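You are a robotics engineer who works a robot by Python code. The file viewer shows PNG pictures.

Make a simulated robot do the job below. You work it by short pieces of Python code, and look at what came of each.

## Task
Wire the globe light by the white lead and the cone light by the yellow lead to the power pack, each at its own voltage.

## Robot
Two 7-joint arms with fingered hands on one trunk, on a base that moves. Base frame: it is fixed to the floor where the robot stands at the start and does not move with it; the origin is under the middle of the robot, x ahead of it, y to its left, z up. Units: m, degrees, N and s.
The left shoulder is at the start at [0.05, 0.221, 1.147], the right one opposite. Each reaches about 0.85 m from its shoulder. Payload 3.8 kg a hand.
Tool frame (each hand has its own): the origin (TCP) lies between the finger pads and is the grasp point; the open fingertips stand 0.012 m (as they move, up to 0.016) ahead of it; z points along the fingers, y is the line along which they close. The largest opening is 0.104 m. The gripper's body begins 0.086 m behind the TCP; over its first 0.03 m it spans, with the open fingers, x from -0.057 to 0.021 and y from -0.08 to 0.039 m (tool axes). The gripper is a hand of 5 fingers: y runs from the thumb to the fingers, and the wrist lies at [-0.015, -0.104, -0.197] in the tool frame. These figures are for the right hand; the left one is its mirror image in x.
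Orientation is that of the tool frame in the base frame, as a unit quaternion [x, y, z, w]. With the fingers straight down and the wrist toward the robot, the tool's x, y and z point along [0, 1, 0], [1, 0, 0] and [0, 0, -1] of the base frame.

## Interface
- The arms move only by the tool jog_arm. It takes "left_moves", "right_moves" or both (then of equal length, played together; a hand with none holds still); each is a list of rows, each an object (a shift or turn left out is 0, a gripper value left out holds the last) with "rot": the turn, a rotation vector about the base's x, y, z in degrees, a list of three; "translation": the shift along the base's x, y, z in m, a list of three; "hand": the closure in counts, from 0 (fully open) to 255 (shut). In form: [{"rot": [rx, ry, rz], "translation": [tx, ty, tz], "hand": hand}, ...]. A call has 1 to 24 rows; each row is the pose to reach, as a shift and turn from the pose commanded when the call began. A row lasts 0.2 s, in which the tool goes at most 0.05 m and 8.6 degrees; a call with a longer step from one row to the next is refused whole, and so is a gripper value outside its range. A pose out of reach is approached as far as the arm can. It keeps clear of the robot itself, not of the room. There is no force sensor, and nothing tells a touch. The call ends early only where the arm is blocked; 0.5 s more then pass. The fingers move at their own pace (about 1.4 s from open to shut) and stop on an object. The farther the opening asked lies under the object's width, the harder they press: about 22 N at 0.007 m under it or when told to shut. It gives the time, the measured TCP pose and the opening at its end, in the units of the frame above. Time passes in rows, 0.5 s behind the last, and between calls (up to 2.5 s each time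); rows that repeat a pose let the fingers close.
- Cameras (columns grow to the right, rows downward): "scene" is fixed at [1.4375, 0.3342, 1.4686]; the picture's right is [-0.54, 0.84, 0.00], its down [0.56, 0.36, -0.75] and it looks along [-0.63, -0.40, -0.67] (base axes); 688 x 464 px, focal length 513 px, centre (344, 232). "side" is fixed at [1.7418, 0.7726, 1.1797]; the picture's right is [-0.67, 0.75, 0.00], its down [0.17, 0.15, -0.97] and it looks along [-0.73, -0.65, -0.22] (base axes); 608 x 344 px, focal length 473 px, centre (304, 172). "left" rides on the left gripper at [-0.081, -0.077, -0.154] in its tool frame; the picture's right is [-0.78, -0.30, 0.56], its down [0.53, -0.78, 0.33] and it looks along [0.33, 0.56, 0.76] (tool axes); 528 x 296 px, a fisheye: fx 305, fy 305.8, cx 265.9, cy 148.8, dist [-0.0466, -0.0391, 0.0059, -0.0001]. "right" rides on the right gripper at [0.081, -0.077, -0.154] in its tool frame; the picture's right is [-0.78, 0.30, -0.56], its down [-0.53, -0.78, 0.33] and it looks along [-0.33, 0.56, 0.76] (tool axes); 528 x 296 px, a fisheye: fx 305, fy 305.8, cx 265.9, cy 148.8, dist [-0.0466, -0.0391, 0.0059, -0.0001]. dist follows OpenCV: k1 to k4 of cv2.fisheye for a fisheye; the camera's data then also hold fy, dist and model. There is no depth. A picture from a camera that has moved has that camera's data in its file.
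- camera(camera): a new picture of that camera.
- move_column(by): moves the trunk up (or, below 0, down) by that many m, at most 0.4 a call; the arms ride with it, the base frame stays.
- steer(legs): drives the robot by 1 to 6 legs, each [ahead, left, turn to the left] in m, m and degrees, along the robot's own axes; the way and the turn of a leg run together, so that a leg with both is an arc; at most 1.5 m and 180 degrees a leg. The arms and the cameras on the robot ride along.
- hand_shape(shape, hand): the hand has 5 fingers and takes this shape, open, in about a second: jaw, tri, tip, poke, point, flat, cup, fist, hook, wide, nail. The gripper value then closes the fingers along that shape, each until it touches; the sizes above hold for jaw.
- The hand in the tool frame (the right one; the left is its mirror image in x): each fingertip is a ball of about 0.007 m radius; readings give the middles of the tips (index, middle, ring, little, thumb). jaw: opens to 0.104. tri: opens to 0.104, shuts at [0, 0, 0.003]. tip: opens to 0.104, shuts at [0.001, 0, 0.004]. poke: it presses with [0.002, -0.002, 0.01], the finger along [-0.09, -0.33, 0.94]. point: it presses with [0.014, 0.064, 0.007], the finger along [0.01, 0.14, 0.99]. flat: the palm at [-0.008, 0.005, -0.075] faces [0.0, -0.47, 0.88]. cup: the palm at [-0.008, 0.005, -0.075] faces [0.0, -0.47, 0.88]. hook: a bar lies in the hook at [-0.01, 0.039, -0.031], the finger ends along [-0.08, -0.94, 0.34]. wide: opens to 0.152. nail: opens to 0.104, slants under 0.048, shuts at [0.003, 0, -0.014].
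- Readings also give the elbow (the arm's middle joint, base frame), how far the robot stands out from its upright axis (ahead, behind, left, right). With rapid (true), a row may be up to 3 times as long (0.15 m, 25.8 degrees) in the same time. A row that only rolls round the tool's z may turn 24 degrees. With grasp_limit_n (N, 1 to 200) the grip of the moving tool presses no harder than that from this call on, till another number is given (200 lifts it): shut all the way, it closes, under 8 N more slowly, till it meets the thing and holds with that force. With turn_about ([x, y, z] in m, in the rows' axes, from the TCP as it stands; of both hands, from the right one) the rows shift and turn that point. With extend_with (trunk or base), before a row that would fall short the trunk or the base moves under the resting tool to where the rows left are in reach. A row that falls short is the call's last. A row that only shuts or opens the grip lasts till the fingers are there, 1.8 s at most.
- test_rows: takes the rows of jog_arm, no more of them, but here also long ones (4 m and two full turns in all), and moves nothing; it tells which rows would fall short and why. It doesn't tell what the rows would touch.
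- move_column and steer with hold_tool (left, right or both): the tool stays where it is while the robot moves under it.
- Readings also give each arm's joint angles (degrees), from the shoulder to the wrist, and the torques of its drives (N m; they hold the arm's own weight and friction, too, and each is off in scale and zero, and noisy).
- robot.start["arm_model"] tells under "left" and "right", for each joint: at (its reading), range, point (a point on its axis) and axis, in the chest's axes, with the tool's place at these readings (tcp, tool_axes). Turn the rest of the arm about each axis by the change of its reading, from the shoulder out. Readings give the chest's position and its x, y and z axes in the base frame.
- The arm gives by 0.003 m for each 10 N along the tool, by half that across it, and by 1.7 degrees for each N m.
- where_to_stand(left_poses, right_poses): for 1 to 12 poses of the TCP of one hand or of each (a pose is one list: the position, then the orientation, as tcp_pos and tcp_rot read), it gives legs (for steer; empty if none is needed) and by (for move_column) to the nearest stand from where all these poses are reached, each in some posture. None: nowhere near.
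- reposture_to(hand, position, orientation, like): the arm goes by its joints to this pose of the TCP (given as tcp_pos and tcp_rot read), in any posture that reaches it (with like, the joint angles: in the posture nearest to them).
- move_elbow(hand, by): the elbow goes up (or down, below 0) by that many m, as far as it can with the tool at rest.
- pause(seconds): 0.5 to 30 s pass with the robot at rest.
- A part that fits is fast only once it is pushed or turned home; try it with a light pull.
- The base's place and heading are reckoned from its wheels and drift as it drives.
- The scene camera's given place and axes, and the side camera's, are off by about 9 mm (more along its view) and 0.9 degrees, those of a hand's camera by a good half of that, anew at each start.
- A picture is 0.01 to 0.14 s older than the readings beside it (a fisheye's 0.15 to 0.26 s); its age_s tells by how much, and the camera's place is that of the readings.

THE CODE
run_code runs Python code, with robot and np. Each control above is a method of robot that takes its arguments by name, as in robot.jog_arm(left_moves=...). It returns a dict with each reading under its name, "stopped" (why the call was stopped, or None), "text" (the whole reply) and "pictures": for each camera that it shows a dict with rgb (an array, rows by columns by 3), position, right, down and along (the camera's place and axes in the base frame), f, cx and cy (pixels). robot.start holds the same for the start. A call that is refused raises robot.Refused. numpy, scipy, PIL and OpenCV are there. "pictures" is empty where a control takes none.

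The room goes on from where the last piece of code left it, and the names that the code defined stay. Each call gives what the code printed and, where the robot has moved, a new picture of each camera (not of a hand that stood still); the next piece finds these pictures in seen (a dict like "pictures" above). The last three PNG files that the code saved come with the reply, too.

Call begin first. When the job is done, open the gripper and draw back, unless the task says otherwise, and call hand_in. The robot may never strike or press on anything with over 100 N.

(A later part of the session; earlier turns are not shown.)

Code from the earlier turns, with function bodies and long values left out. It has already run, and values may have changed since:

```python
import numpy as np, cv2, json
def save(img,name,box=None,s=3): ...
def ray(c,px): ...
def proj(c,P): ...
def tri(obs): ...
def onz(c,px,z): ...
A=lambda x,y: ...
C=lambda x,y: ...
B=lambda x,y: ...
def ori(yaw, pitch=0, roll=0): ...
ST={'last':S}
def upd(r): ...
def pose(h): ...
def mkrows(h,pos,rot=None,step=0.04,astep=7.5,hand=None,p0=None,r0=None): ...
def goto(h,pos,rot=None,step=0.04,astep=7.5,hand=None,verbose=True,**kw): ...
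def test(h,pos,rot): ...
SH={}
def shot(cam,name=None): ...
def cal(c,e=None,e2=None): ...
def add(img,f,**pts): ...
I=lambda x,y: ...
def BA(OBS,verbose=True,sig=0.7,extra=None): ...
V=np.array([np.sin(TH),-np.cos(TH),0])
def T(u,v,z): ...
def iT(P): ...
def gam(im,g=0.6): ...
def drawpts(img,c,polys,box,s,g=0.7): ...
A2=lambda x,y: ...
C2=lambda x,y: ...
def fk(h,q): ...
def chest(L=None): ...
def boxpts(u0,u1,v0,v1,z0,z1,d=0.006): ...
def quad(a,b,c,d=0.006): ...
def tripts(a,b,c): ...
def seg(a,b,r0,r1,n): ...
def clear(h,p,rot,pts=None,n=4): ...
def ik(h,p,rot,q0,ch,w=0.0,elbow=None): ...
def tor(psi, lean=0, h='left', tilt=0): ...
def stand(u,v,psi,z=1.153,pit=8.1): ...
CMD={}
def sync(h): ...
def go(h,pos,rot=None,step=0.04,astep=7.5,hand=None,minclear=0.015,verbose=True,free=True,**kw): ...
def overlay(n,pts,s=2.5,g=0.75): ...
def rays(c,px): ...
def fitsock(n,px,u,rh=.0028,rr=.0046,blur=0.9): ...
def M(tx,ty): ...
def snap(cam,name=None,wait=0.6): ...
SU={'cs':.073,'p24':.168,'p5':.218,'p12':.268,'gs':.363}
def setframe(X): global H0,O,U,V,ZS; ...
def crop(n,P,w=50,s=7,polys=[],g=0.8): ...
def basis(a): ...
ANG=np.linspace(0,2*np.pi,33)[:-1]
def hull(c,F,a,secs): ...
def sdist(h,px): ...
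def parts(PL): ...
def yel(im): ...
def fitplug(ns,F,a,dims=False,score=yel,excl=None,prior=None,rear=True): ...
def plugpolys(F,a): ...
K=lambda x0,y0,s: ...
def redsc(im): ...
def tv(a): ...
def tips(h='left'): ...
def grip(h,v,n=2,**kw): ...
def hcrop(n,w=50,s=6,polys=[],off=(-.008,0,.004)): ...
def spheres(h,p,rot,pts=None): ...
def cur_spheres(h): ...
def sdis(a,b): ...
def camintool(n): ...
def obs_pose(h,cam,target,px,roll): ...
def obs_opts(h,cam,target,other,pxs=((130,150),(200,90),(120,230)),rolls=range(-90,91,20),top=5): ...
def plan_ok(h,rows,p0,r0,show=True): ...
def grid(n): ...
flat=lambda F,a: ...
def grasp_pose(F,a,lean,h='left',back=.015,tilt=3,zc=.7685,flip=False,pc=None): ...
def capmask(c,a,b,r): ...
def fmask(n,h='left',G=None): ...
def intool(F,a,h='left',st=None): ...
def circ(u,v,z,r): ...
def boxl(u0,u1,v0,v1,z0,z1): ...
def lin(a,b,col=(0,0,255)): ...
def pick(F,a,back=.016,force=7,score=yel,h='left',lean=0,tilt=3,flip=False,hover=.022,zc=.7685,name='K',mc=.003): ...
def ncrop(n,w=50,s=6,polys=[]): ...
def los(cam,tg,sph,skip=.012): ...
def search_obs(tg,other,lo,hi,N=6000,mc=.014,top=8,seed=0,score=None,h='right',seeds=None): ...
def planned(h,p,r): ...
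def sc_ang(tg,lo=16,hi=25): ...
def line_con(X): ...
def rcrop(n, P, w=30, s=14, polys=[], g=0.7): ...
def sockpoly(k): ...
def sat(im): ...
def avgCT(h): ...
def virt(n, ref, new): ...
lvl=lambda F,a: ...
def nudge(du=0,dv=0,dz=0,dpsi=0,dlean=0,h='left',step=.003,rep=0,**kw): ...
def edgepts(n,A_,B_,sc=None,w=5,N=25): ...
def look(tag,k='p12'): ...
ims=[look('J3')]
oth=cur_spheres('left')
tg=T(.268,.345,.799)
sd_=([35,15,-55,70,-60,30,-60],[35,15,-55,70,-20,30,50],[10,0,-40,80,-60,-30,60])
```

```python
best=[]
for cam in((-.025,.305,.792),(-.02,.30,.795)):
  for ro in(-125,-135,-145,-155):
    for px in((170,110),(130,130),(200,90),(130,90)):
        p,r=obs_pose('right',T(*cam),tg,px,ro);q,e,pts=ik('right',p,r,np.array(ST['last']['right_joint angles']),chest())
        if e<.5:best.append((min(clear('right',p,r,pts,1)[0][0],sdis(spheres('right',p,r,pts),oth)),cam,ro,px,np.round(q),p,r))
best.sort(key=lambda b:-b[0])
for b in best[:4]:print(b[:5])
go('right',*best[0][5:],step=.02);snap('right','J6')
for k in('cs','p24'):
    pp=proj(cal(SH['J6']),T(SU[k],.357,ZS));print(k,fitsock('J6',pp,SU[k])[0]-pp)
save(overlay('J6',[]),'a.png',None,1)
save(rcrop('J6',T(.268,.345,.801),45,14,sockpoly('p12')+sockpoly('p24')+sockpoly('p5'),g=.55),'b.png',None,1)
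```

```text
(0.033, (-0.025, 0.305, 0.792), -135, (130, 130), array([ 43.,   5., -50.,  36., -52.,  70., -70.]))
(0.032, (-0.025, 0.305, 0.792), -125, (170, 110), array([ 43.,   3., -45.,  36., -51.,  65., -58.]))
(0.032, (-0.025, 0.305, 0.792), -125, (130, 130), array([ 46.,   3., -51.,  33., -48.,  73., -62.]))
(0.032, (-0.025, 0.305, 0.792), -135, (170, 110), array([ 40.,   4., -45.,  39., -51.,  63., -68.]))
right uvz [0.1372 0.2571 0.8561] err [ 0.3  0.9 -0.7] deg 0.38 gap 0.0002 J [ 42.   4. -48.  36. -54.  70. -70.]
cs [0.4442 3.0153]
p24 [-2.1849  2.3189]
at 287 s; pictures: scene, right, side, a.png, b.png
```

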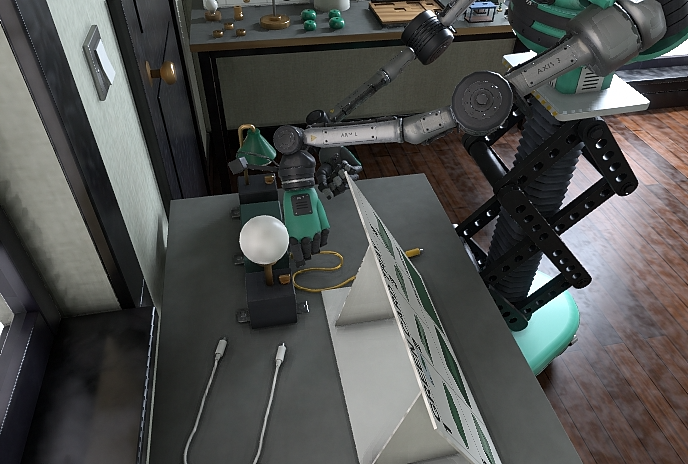

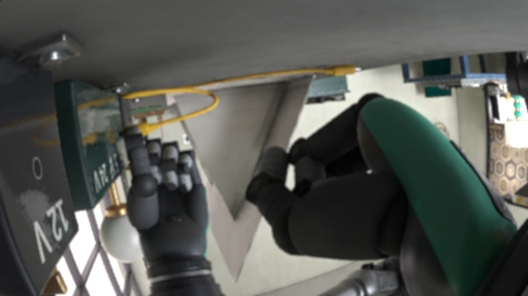

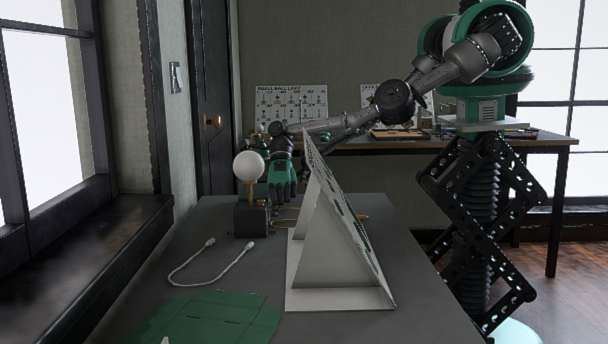

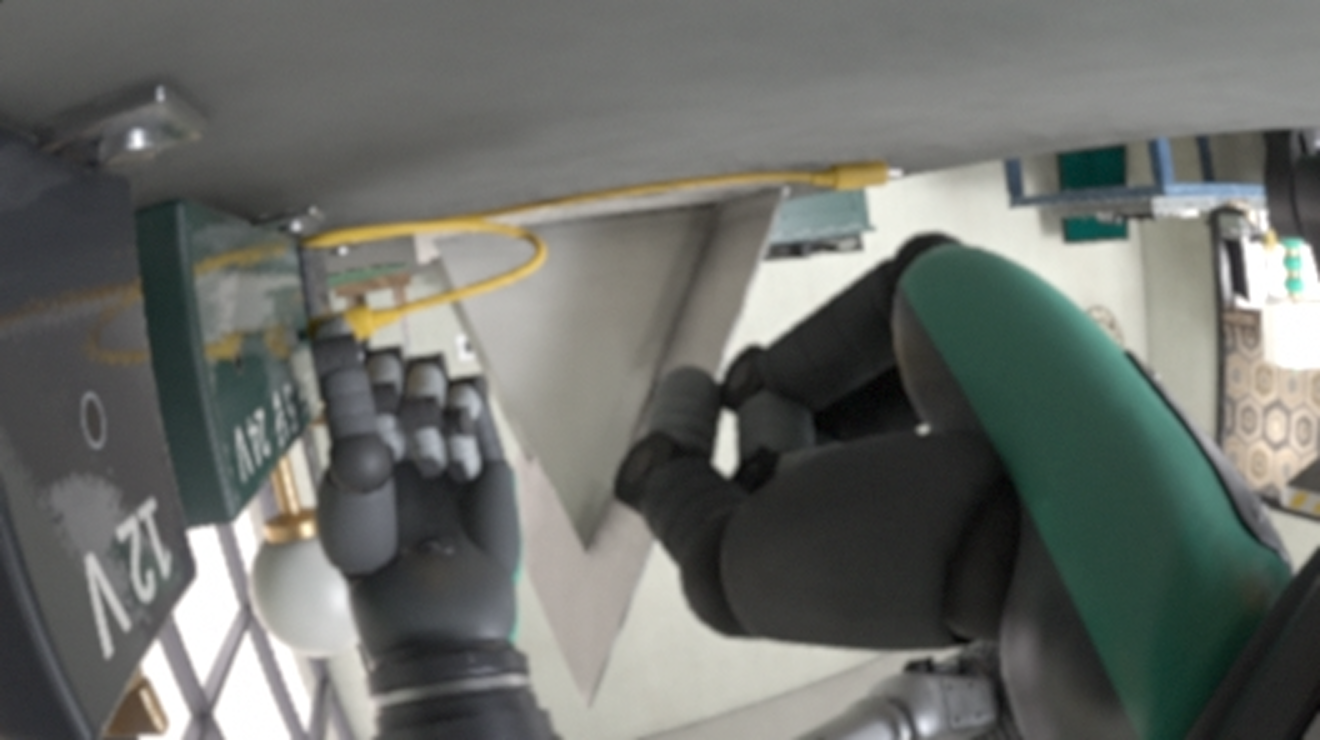

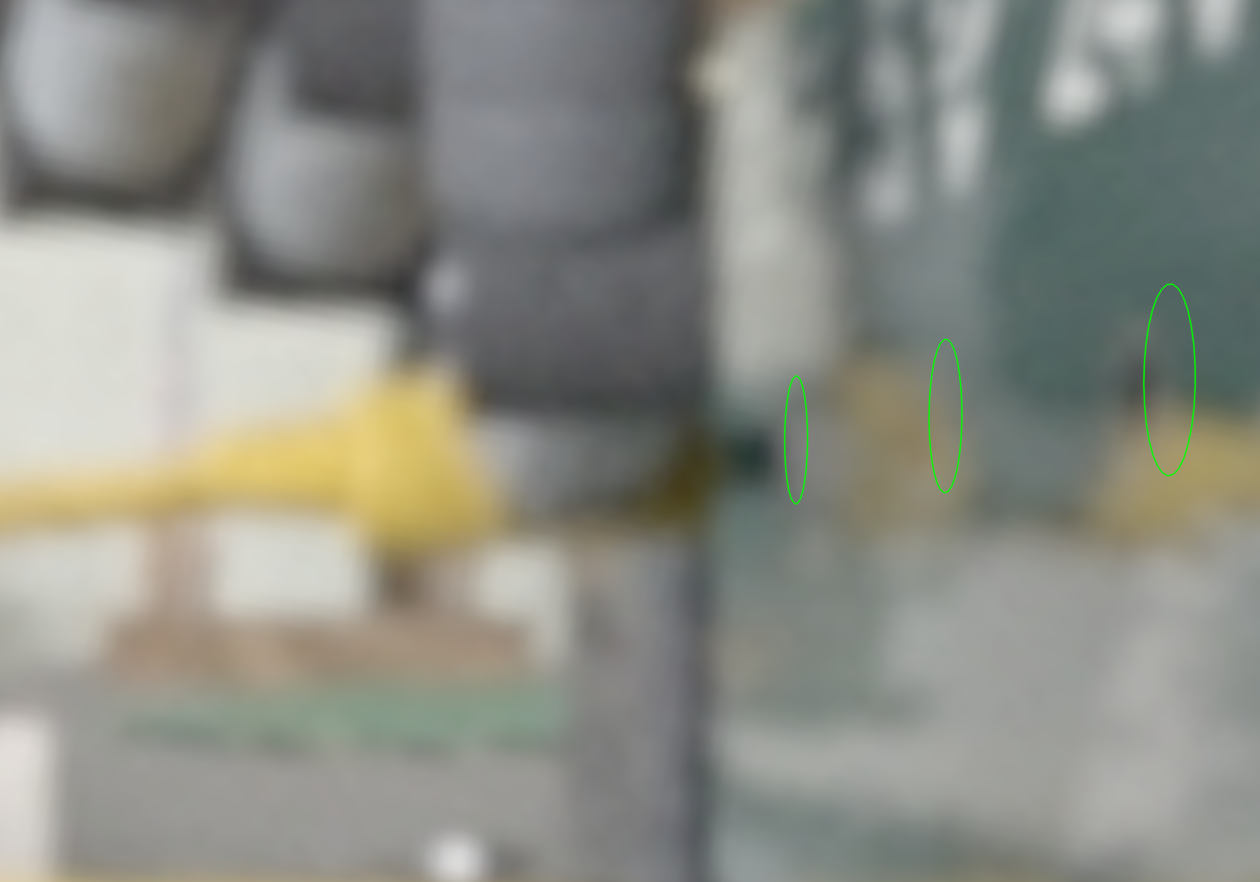

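```python
def look(tag,k='p12',g=.6):
    snap('left',tag+'l');shot('right',tag);L=ST['last']
    print(tag,'cmd',iT(CMD['left'][0]),'meas',iT(L['left_tcp_pos']),'gap',L['left_finger_gap'],tips()[0].ravel(),L['left_joint torques'])
    a_=rcrop(tag,T(SU[k],.343,.801),32,9,sockpoly(k),g=g);b_=drawpts(SH[tag+'l']['rgb'],cal(SH[tag+'l']),[],(222,160,318,230),6,.7)
    a_=cv2.resize(a_,(576,404));return np.vstack([a_,b_])
grip('left',255,2,grasp_limit_n=11);ims=[look('J7')]
nudge(0,3,0.5,verbose=False);ims.append(look('J8'))
nudge(0,2,0,verbose=False);ims.append(look('J9'))
save(np.hstack(ims),'a.png',None,1)
```

```text
gap 0.0055 [[-0.004   0.0089 -0.0132]
 [-0.0033 -0.0126 -0.0152]] [[0.2781 0.3419 0.8011]
 [0.2566 0.342  0.8031]]
J7 cmd [0.2707 0.3391 0.7885] meas [0.269  0.3385 0.7879] gap 0.0054 [-0.004   0.0089 -0.0132 -0.0017 -0.0128 -0.0145] [18.41, -0.87, 0.73, 6.17, -1.13, 0.36, 0.13]
J8 cmd [0.2707 0.3421 0.789 ] meas [0.2711 0.3398 0.7893] gap 0.0054 [-0.004   0.0089 -0.0132 -0.0009 -0.012  -0.0141] [19.55, -0.66, 1.04, 6.8, -1.44, 1.05, 0.25]
J9 cmd [0.2707 0.3441 0.789 ] meas [0.2694 0.3411 0.7877] gap 0.0055 [-0.004   0.0089 -0.0132 -0.0024 -0.0134 -0.0149] [20.76, -0.84, 0.94, 7.11, -1.52, 1.28, 0.29]
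at 291 s; pictures: scene, side, a.png
```

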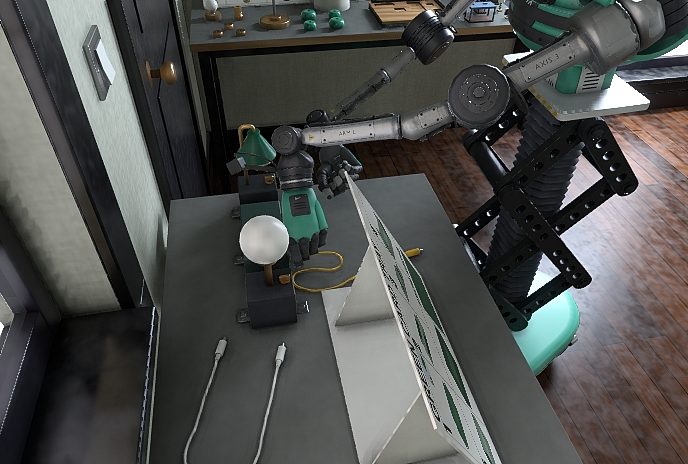

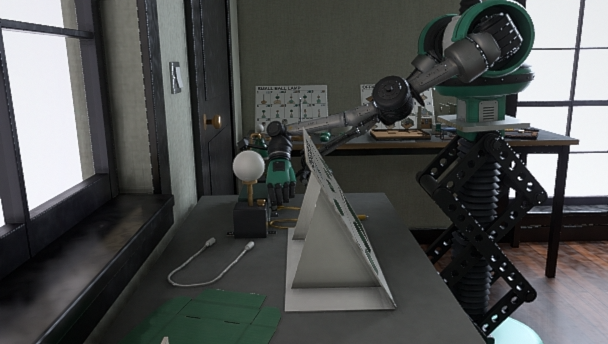

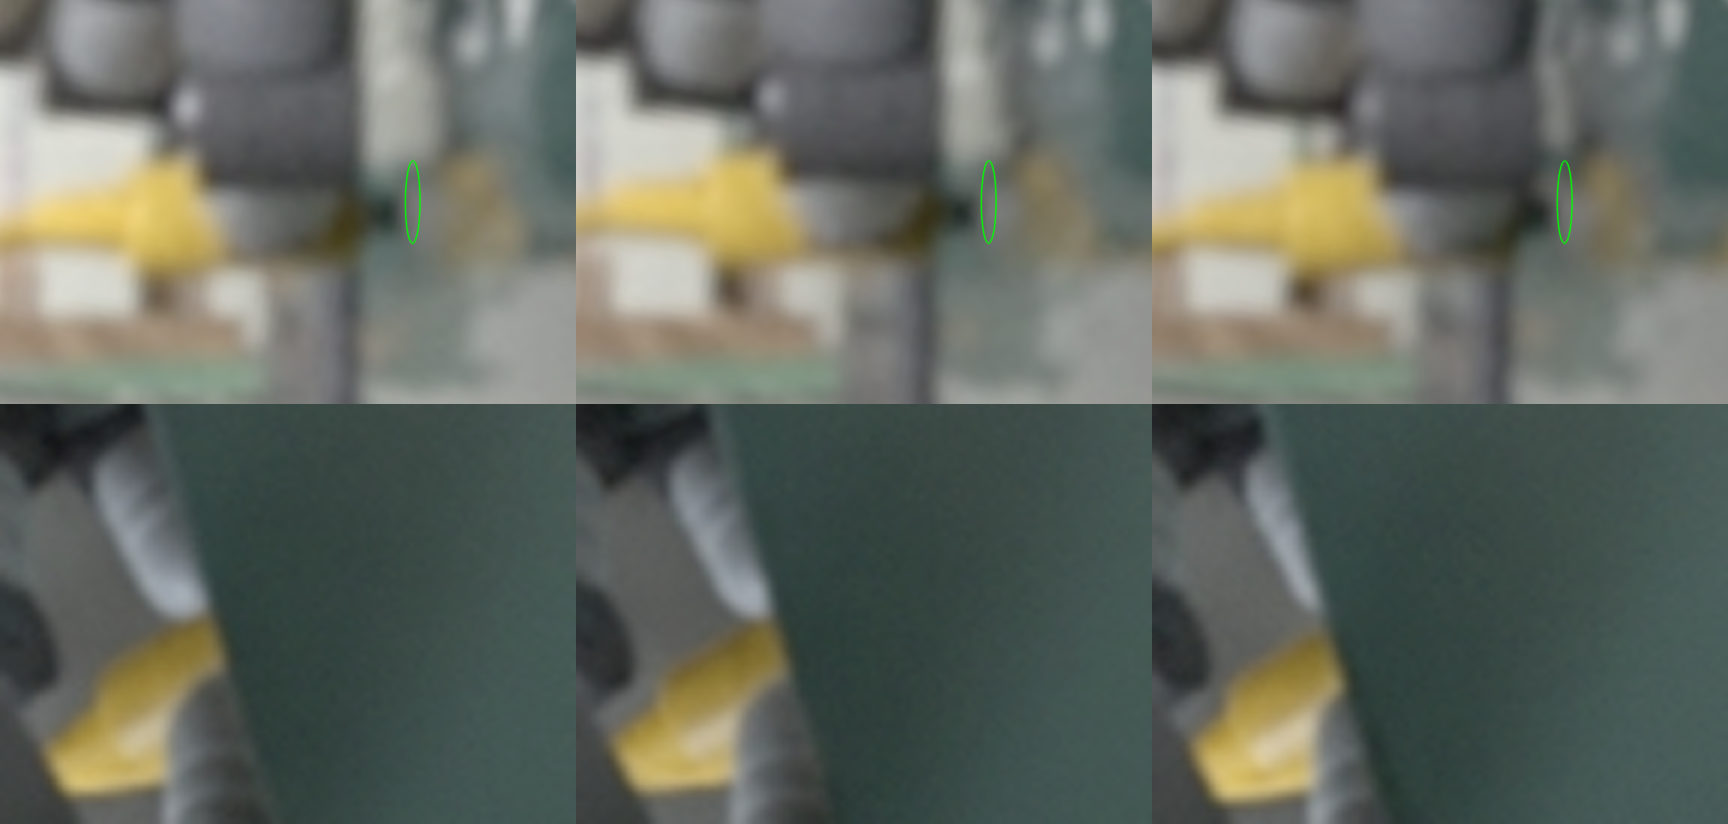

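```python
def wrench(h,dtau):
    cp,cM=chest();q=np.array(ST['last'][h+'_joint angles']);p0=fk(h,q)[0];J=np.array([(fk(h,q+np.eye(7)[i]*.1)[0]-p0)/np.radians(.1) for i in range(7)])@cM.T
    return tv(J)
print(wrench('left',0))
for n in('I2l','J0l','J1l','J2l','J3l','J4l','J5l','J7l','J8l','J9l'):print(n,SH[n]['state']['left_joint torques'])
def relpolys(F,a):
    a,b,d=basis(a);circ=lambda s,r:F+a*s+r*(np.cos(np.r_[ANG,0])[:,None]*b+np.sin(np.r_[ANG,0])[:,None]*d)
    return plugpolys(F,a)+[(circ(-.034,.003),(0,0,255)),(np.array([F+a*s for s in(-.04,.01)]),(255,255,255))]
ims=[]
for n,gap in(('J0l',.0115),('J3l',.0055),('J7l',.005),('J9l',.005)):
    ims.append(drawpts(SH[n]['rgb'],cal(SH[n]),relpolys(T(.268,.357-gap,ZS),V)+boxl(.138,.298,.357,.437,.761,.836),(215,160,305,240),9,.6))
    c=cal(SH[n]);e=edgepts(n,T(.298,.366,.836),T(.298,.41,.836));P=np.array([iT(onz(c,q,.836)) for q in e]);f=edgepts(n,T(.225,.357,.836),T(.29,.357,.836));Q=np.array([iT(onz(c,q,.836)) for q in f])
    print(n,'cam',iT(c['position']),'edge u',np.round(np.median(P[:,0])*1000,1),'front v',np.round(np.median(Q[:,1])*1000,1))
save(np.vstack([np.hstack(ims[:2]),np.hstack(ims[2:])]),'a.png',None,1)
```

```text
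[[-0.0105  0.4424  0.5678]
 [ 0.719  -0.0031  0.014 ]
 [-0.0416  0.0048  0.0052]
 [-0.2941  0.226   0.2187]
 [-0.18   -0.0838 -0.1007]
 [-0.0811  0.2045 -0.0313]
 [ 0.0132  0.0348  0.009 ]]
I2l [16.42, -0.31, 1.52, 5.31, -0.76, -0.48, 0.03]
J0l [16.57, -0.7, 1.27, 5.6, -0.73, -0.43, -0.05]
J1l [17.43, -1.09, 1.29, 5.73, -0.92, 0.02, 0.09]
J2l [18.79, -1.02, 1.24, 6.16, -1.12, 0.45, 0.06]
J3l [19.63, -0.68, 1.22, 6.49, -1.24, 0.63, 0.15]
J4l [18.88, -0.64, 0.87, 6.63, -1.23, 0.71, 0.25]
J5l [19.82, -1.16, 1.25, 6.63, -1.28, 0.75, 0.22]
J7l [18.41, -0.87, 0.73, 6.17, -1.13, 0.36, 0.13]
J8l [19.55, -0.66, 1.04, 6.8, -1.44, 1.05, 0.25]
J9l [20.76, -0.84, 0.94, 7.11, -1.52, 1.28, 0.29]
J0l cam [0.1946 0.4104 0.9426] edge u 296.4 front v 358.4
J3l cam [0.1949 0.4166 0.942 ] edge u 295.5 front v 358.6
J7l cam [0.1946 0.4207 0.9421] edge u 295.7 front v 359.1
J9l cam [0.1954 0.4236 0.9422] edge u 295.7 front v 358.6
at 291 s; pictures: a.png
```

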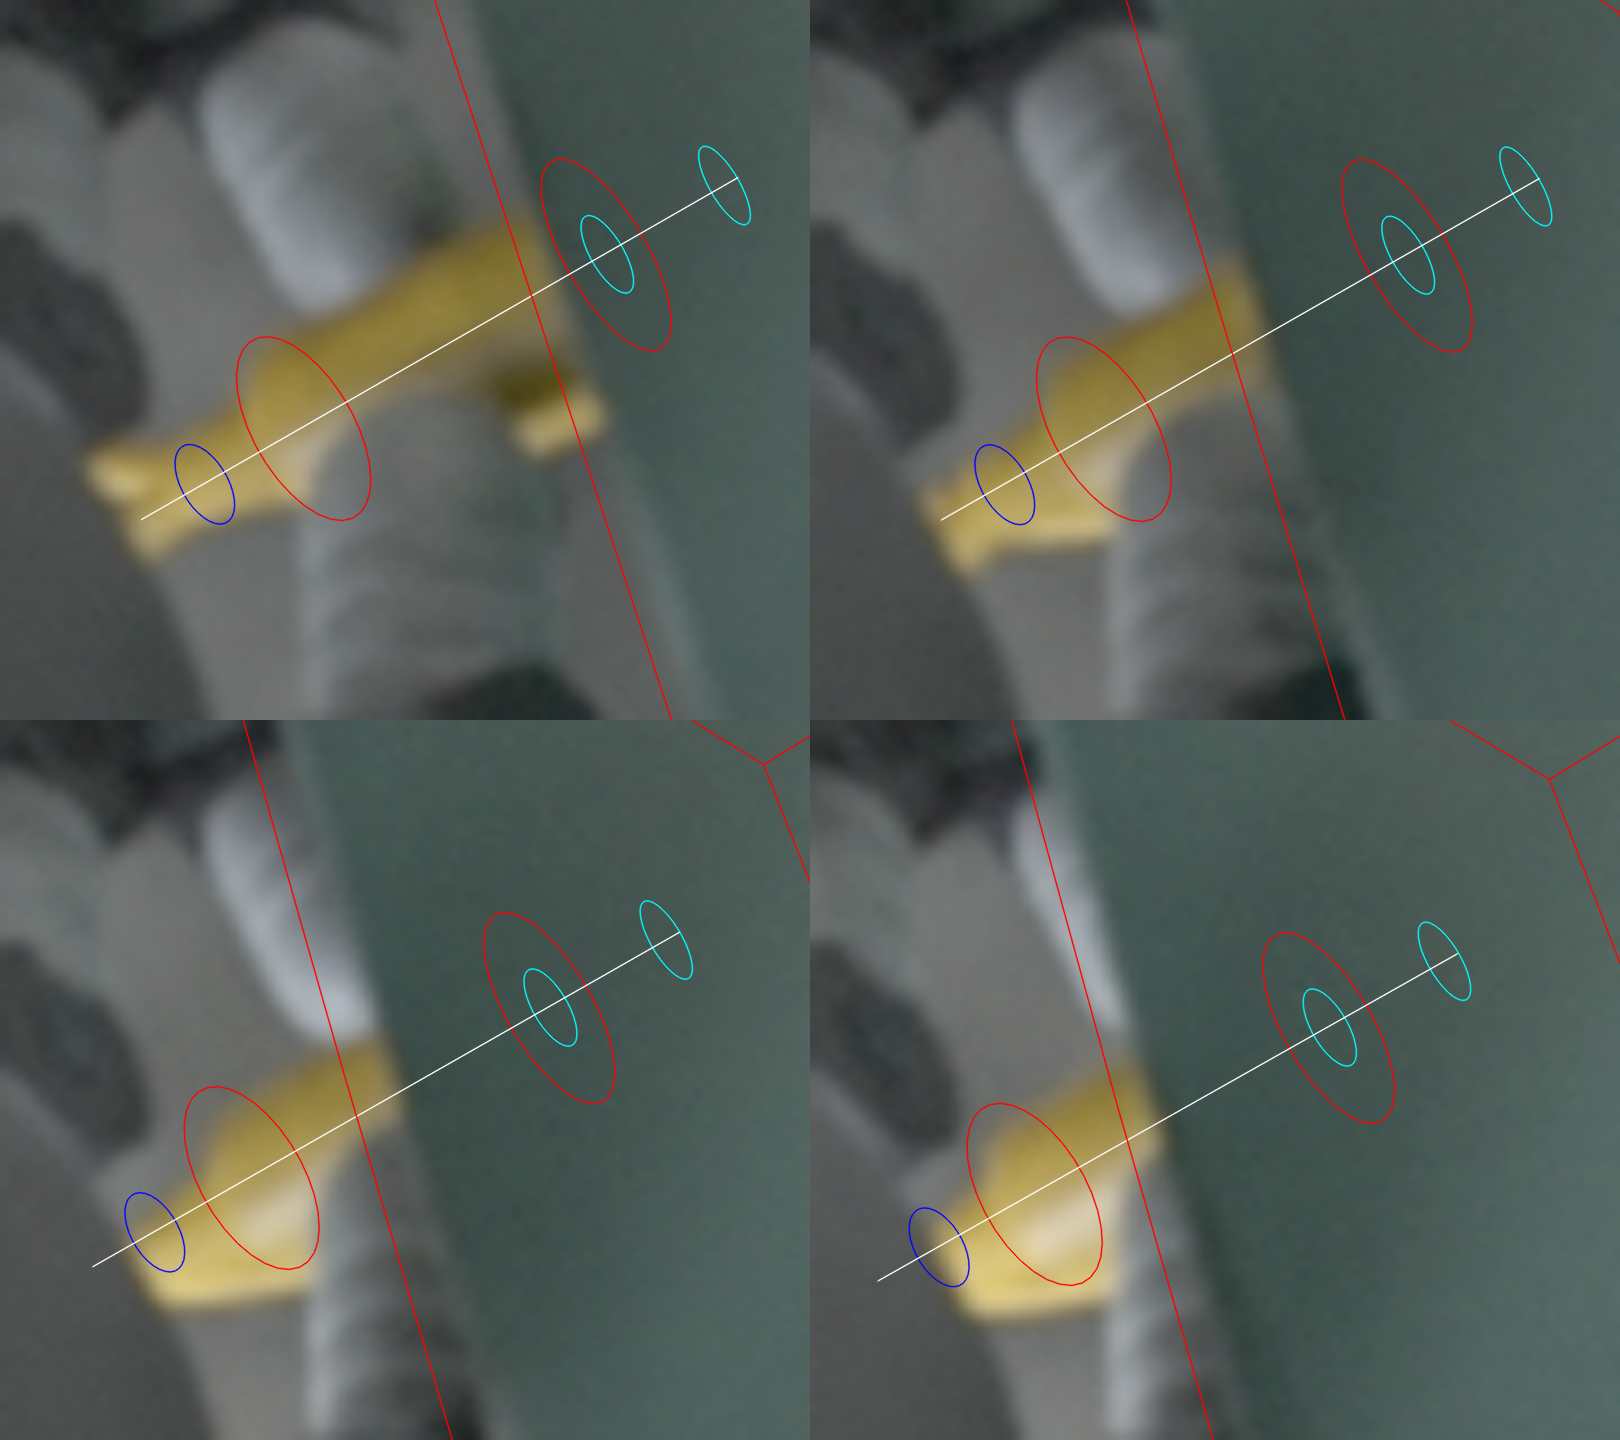

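```python
nudge(.5,0,1.5,verbose=False);ims=[look('J10')]
nudge(0,0,1.0,verbose=False);ims.append(look('J11'))
nudge(1.2,0,-0.5,verbose=False);ims.append(look('J12'))
save(np.hstack(ims),'a.png',None,1)
```

```text
J10 cmd [0.2712 0.3441 0.7905] meas [0.2712 0.342  0.7889] gap 0.0054 [-0.004   0.0089 -0.0132 -0.0024 -0.0134 -0.0149] [20.74, -1.14, 1.09, 6.79, -1.55, 1.24, 0.31]
J11 cmd [0.2712 0.3441 0.7915] meas [0.2689 0.3414 0.7902] gap 0.0054 [-0.004   0.0089 -0.0132 -0.0024 -0.0134 -0.0149] [20.72, -0.89, 0.85, 6.24, -1.53, 0.82, 0.21]
J12 cmd [0.2724 0.3441 0.791 ] meas [0.2693 0.3416 0.7902] gap 0.0054 [-0.004   0.0089 -0.0132 -0.0024 -0.0134 -0.0149] [19.93, -0.01, 1.04, 6.02, -1.68, 0.9, 0.32]
at 294 s; pictures: scene, side, a.png
```

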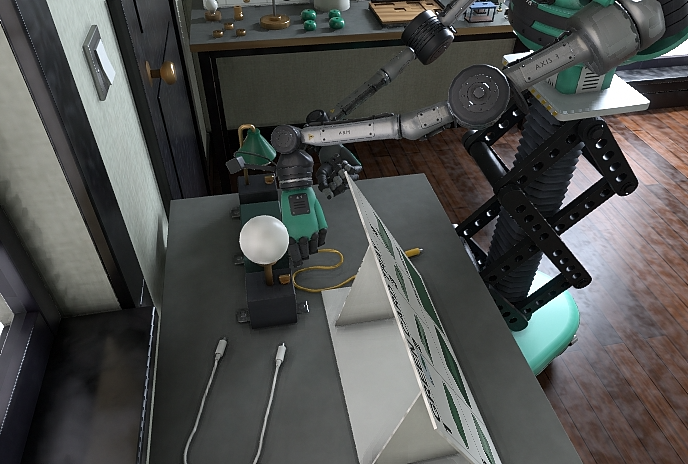

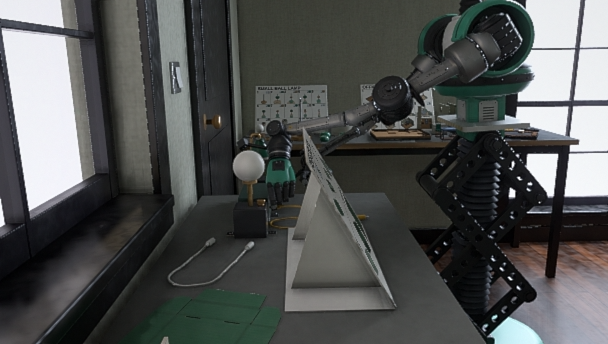

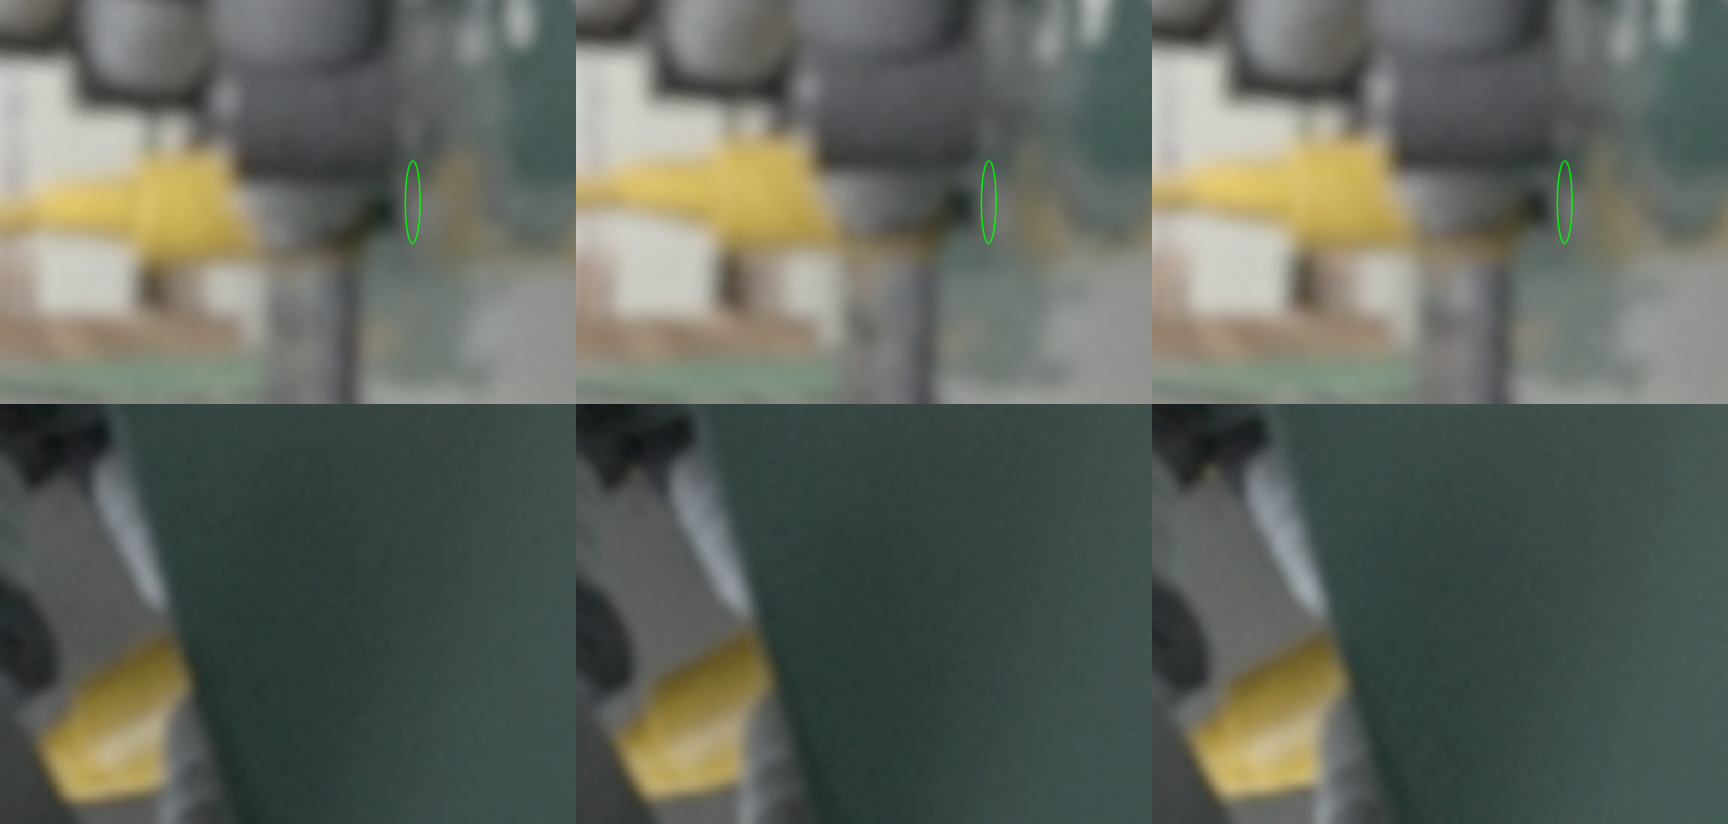

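```python
nudge(-1,-2,-.7,verbose=False);ims=[look('J13')]
grip('left',212,2);ims.append(look('J14'))
nudge(0,-10,0,verbose=False);ims.append(look('J15'))
save(np.hstack(ims),'a.png',None,1)
```

```text
J13 cmd [0.2714 0.3421 0.7903] meas [0.2691 0.3413 0.7901] gap 0.0055 [-0.004   0.0089 -0.0132 -0.0027 -0.0131 -0.0156] [18.75, -0.38, 1.11, 5.61, -1.24, 0.15, 0.11]
gap 0.0181 [[-0.0029  0.016  -0.014 ]
 [-0.0031 -0.0171 -0.0149]] [[0.2875 0.3448 0.8028]
 [0.2544 0.3462 0.8037]]
J14 cmd [0.2714 0.3421 0.7903] meas [0.2713 0.3425 0.7887] gap 0.0181 [-0.0029  0.016  -0.014  -0.0031 -0.0171 -0.0149] [17.22, -1.24, 0.93, 4.82, -0.77, -0.38, 0.0]
J15 cmd [0.2714 0.3321 0.7903] meas [0.2708 0.3322 0.7907] gap 0.0181 [-0.0029  0.016  -0.014  -0.0031 -0.0171 -0.0149] [17.14, -1.28, 1.19, 4.97, -0.7, -0.39, -0.03]
at 299 s; pictures: scene, left, side, a.png
```

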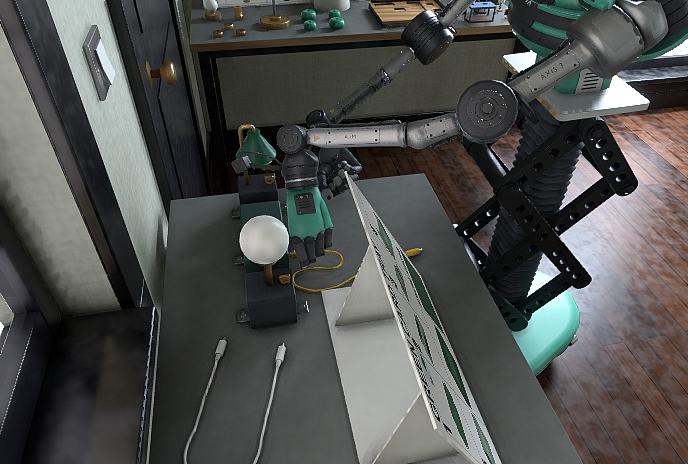

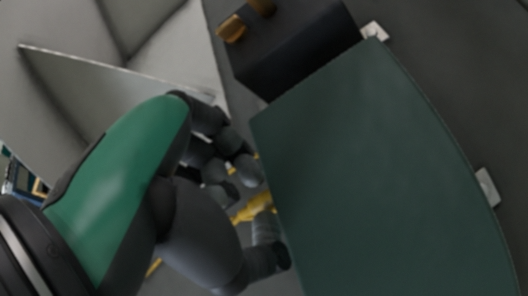

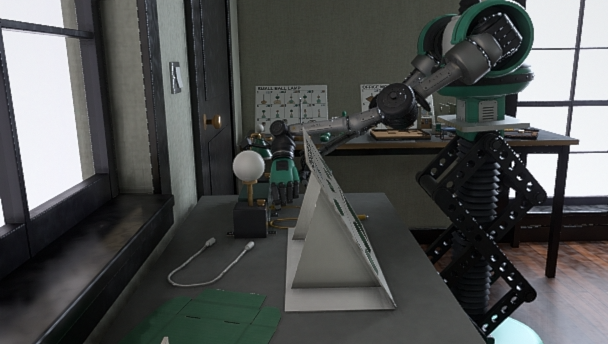

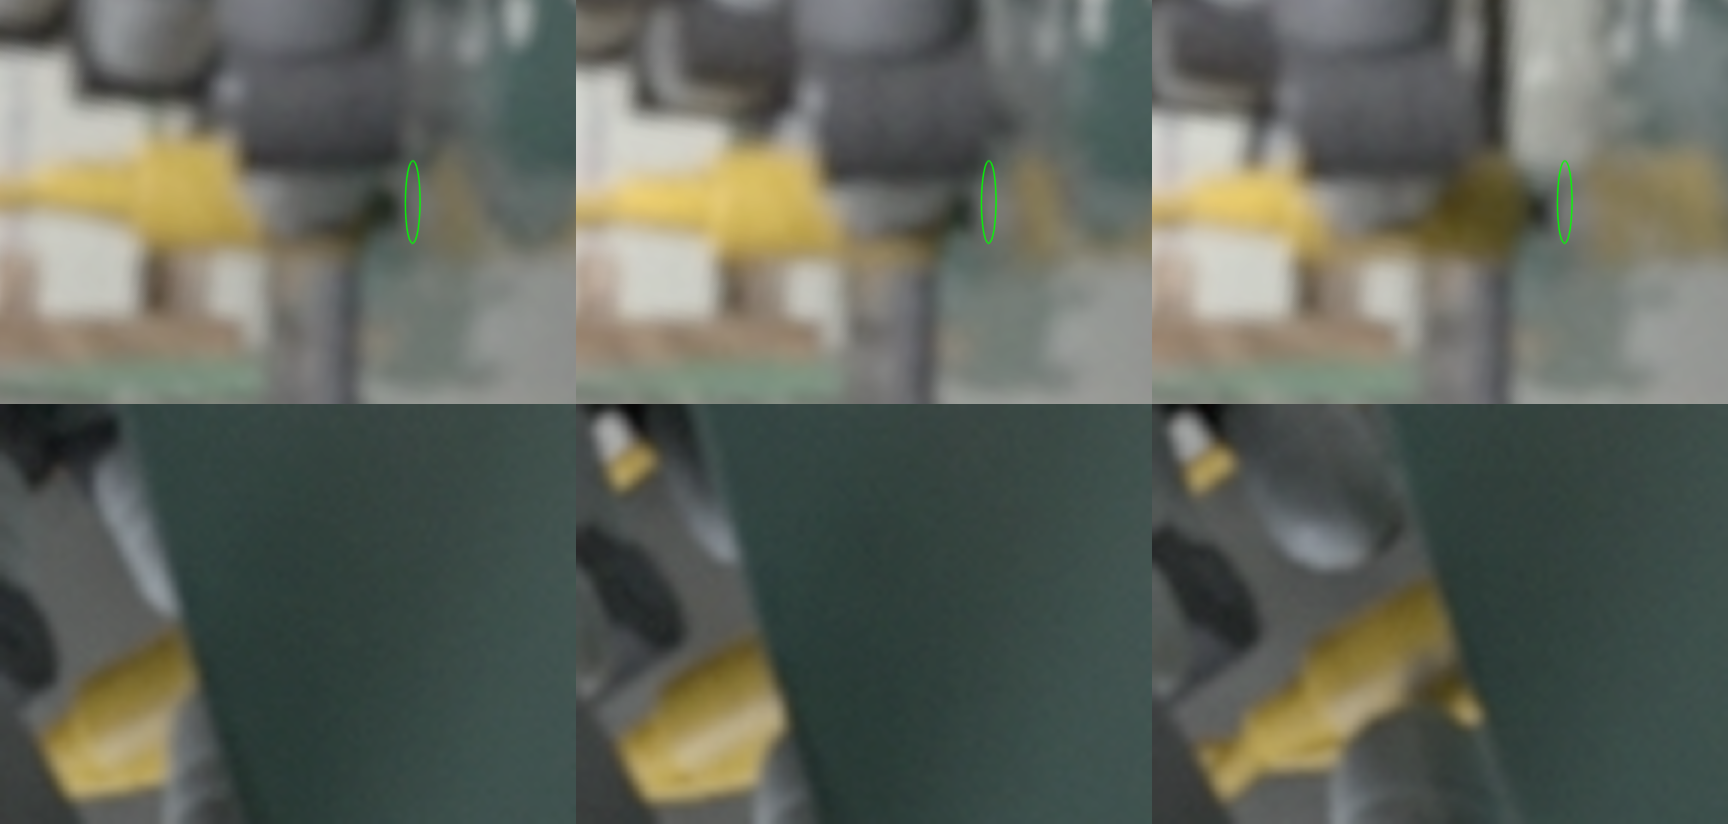

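```python
nudge(-.8,-13,-2.5,verbose=False);ims=[look('J16')]
grip('left',255,2,grasp_limit_n=9);ims.append(look('J17'))
nudge(0,3,0,verbose=False);ims.append(look('J18'))
save(np.hstack(ims),'a.png',None,1)
```

```text
J16 cmd [0.2706 0.3191 0.7878] meas [0.2701 0.3193 0.7874] gap 0.0181 [-0.0029  0.016  -0.014  -0.0031 -0.0171 -0.0149] [16.36, -1.27, 1.75, 5.54, -0.67, -0.48, -0.07]
gap 0.0033 [[-0.004   0.0064 -0.0144]
 [-0.0027 -0.0122 -0.0146]] [[0.2765 0.323  0.802 ]
 [0.2579 0.3223 0.8022]]
J17 cmd [0.2706 0.3191 0.7878] meas [0.2699 0.3191 0.7876] gap 0.0034 [-0.004   0.0064 -0.0144 -0.0029 -0.0115 -0.0144] [16.63, -0.75, 1.42, 5.42, -0.81, -0.27, 0.0]
J18 cmd [0.2706 0.3221 0.7878] meas [0.2725 0.319  0.7875] gap 0.0016 [-0.0062  0.0063 -0.0135 -0.0024 -0.0101 -0.0155] [19.25, -2.62, 1.86, 7.41, -1.13, 1.21, 0.19]
at 305 s; pictures: scene, left, side, a.png
```

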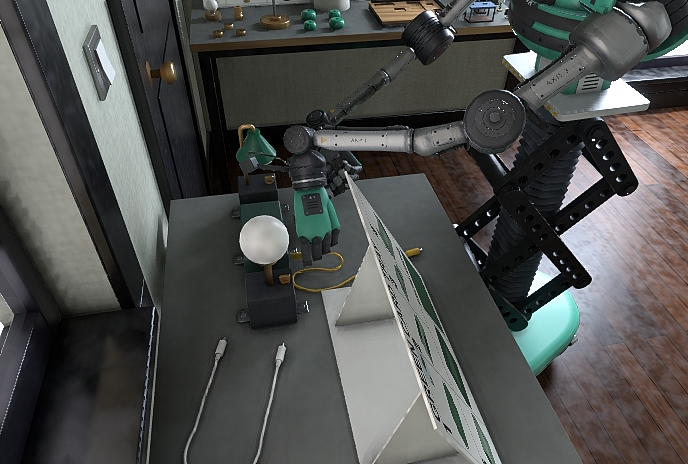

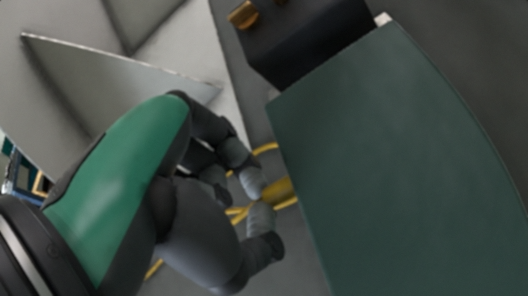

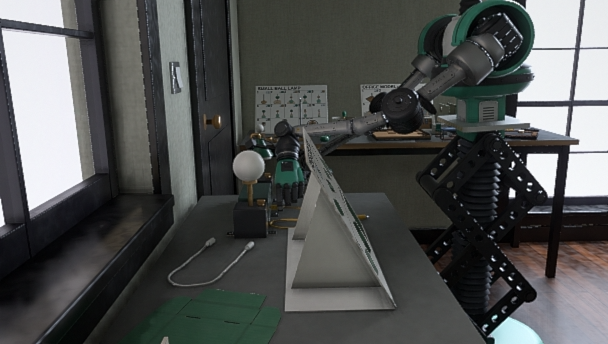

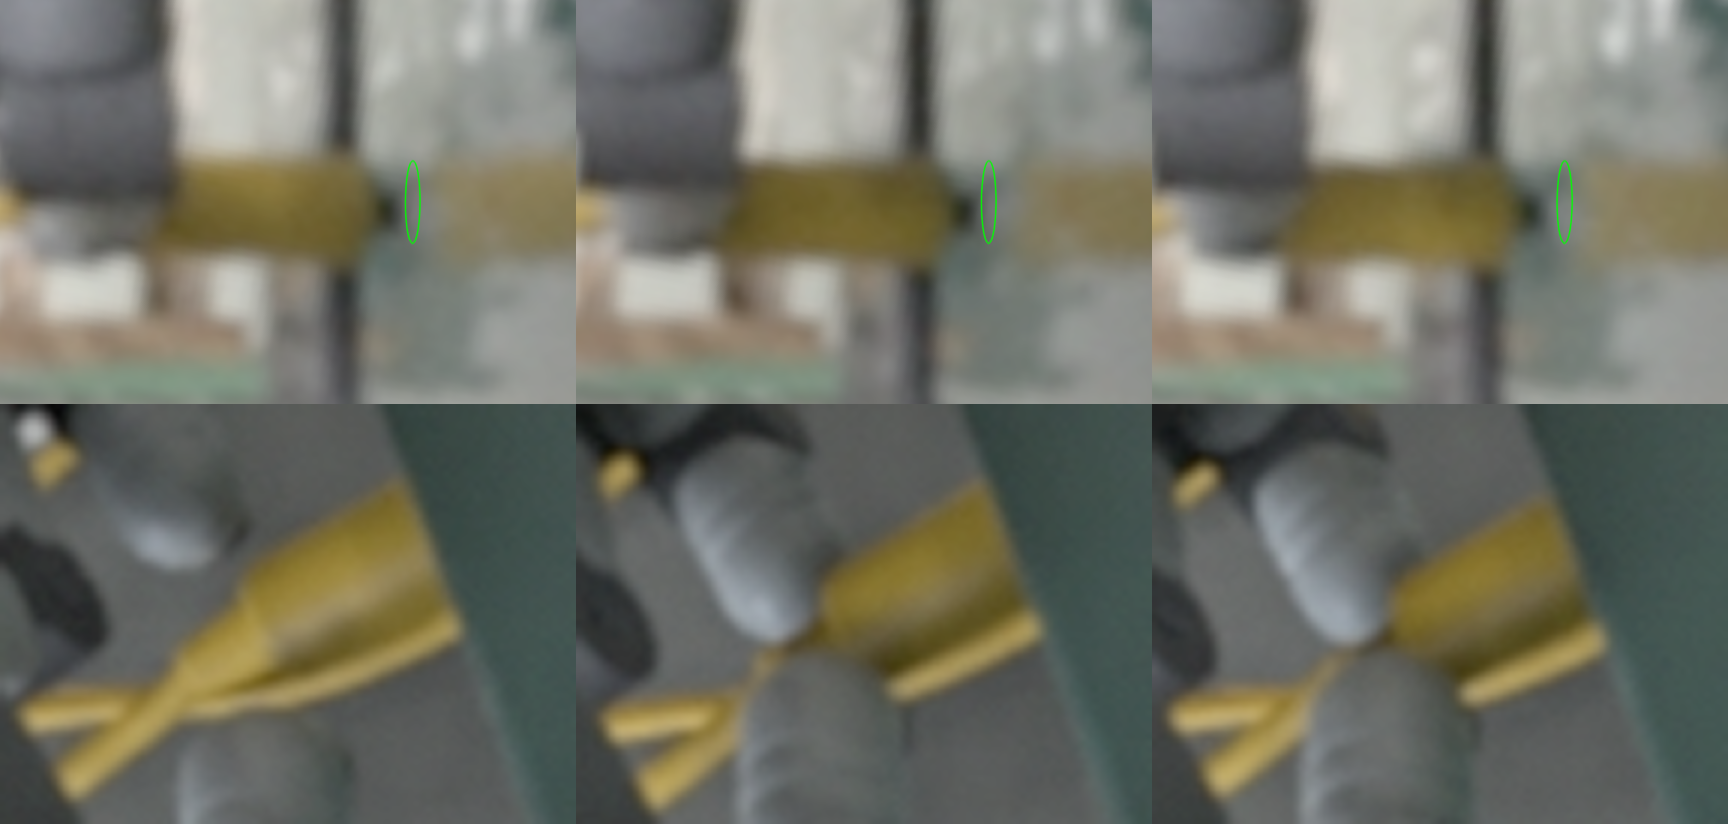

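```python
def force():return (ST['last']['left_joint torques'][5]+.45)/.2
ims=[]
for i,du in enumerate((-1.5,-.7,-.7)):
    nudge(du,2,0,verbose=False);ims.append(look(f'J2{i}'));print('F',round(force(),1))
    if force()>20:break
save(np.hstack(ims),'a.png',None,1)
```

```text
J20 cmd [0.2691 0.3241 0.7878] meas [0.2709 0.3217 0.7869] gap 0.0015 [-0.0062  0.0063 -0.0135 -0.003  -0.0098 -0.0148] [20.7, -3.45, 1.86, 7.18, -1.06, 1.51, 0.11]
F 9.8
J21 cmd [0.2684 0.3261 0.7878] meas [0.2698 0.3225 0.7865] gap 0.0015 [-0.0062  0.0063 -0.0135 -0.003  -0.0098 -0.0148] [20.19, -2.88, 1.66, 7.92, -1.03, 1.47, 0.14]
F 9.6
J22 cmd [0.2677 0.3281 0.7878] meas [0.2696 0.3229 0.7864] gap 0.0015 [-0.0062  0.0063 -0.0135 -0.0034 -0.0102 -0.0157] [21.77, -3.54, 1.65, 9.02, -1.28, 2.51, 0.27]
F 14.8
at 308 s; pictures: scene, left, side, a.png
```

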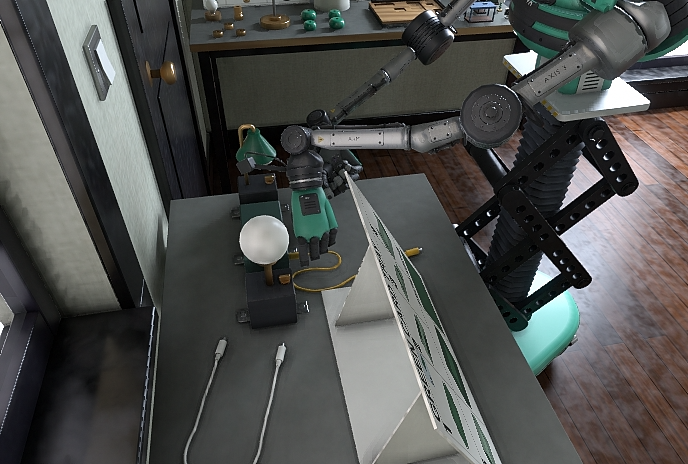

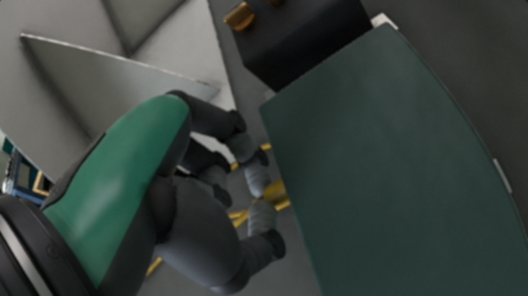

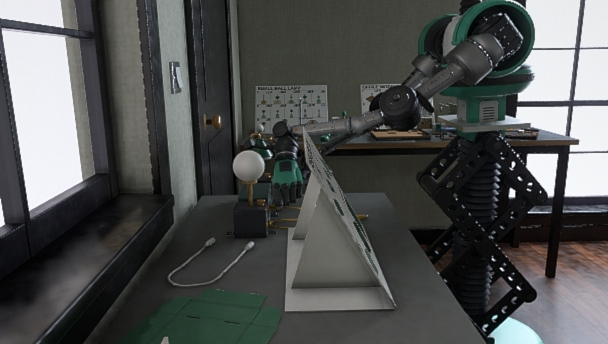

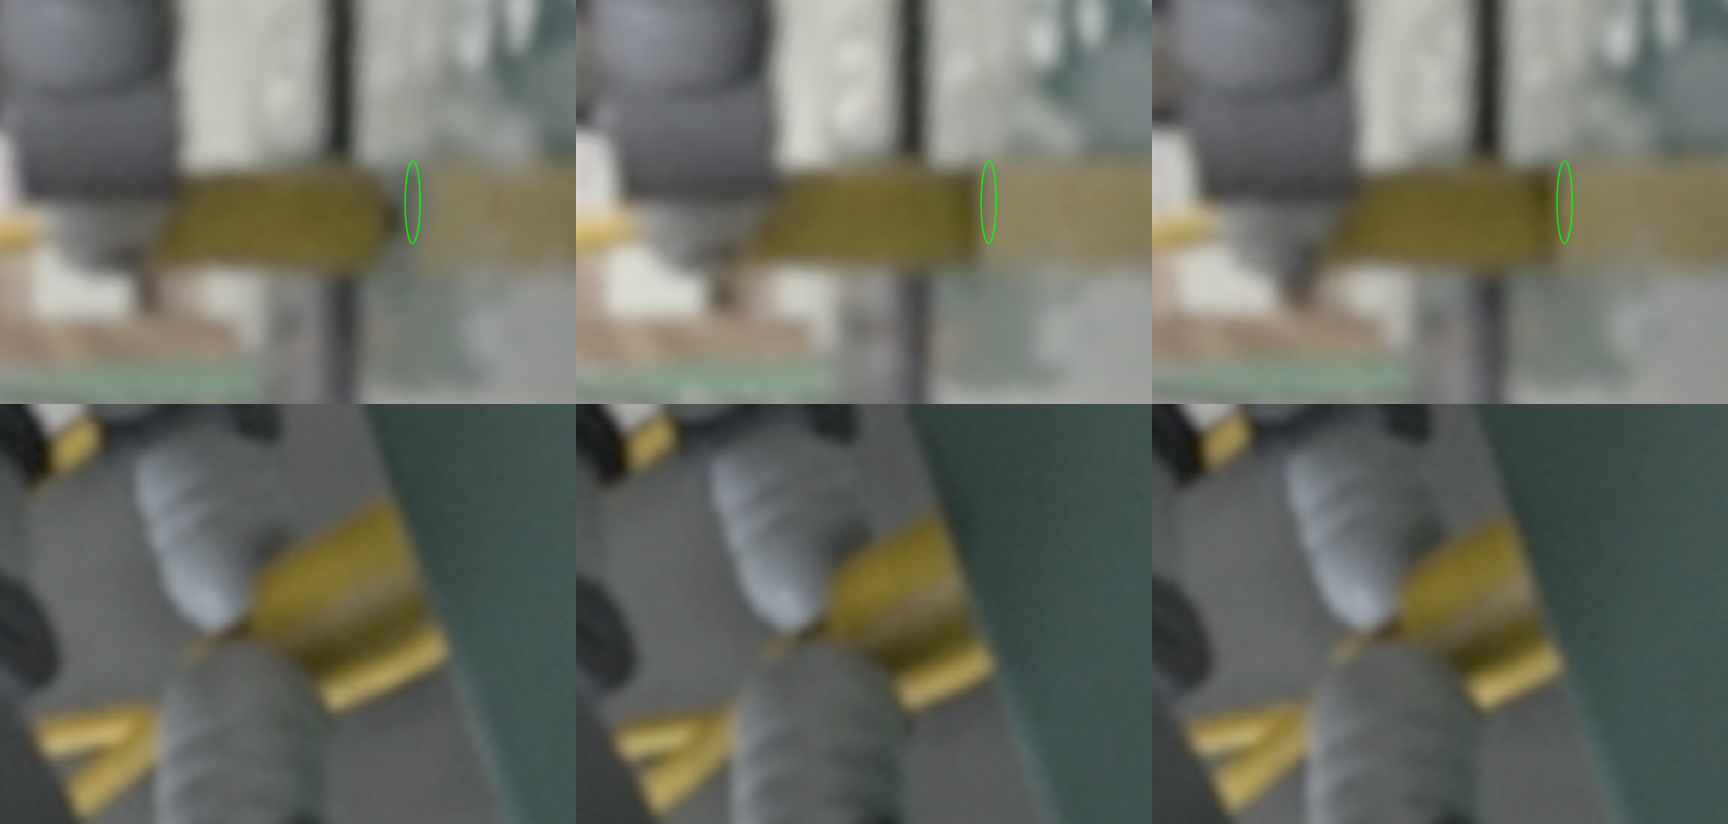

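```python
nudge(1.7,-5,0,verbose=False);ims=[look('J23')];print('F',round(force(),1))
nudge(0,-1.5,0,verbose=False);ims.append(look('J24'));print('F',round(force(),1))
grip('left',205,2)
nudge(0,-6,0,verbose=False);ims.append(look('J25'));print('F',round(force(),1))
save(np.hstack(ims),'a.png',None,1)
```

```text
J23 cmd [0.2694 0.3231 0.7878] meas [0.2695 0.3221 0.787 ] gap 0.0014 [-0.0062  0.0063 -0.0135 -0.003  -0.0102 -0.0144] [18.82, -2.3, 1.62, 6.44, -0.81, 0.52, -0.01]
F 4.8
J24 cmd [0.2694 0.3216 0.7878] meas [0.2699 0.3224 0.7878] gap 0.0015 [-0.0062  0.0063 -0.0135 -0.003  -0.0102 -0.0144] [17.8, -2.84, 1.92, 6.23, -0.65, -0.04, -0.03]
F 2.0
gap 0.0207 [[-0.0015  0.0175 -0.0138]
 [-0.0035 -0.0181 -0.0146]] [[0.2868 0.323  0.8019]
 [0.2513 0.3263 0.8027]]
J25 cmd [0.2694 0.3156 0.7878] meas [0.2689 0.3163 0.7876] gap 0.0208 [-0.0015  0.0175 -0.0138 -0.0019 -0.0176 -0.0151] [16.57, -1.72, 1.84, 5.43, -0.76, -0.44, 0.02]
F 0.1
at 313 s; pictures: scene, left, side, a.png
```

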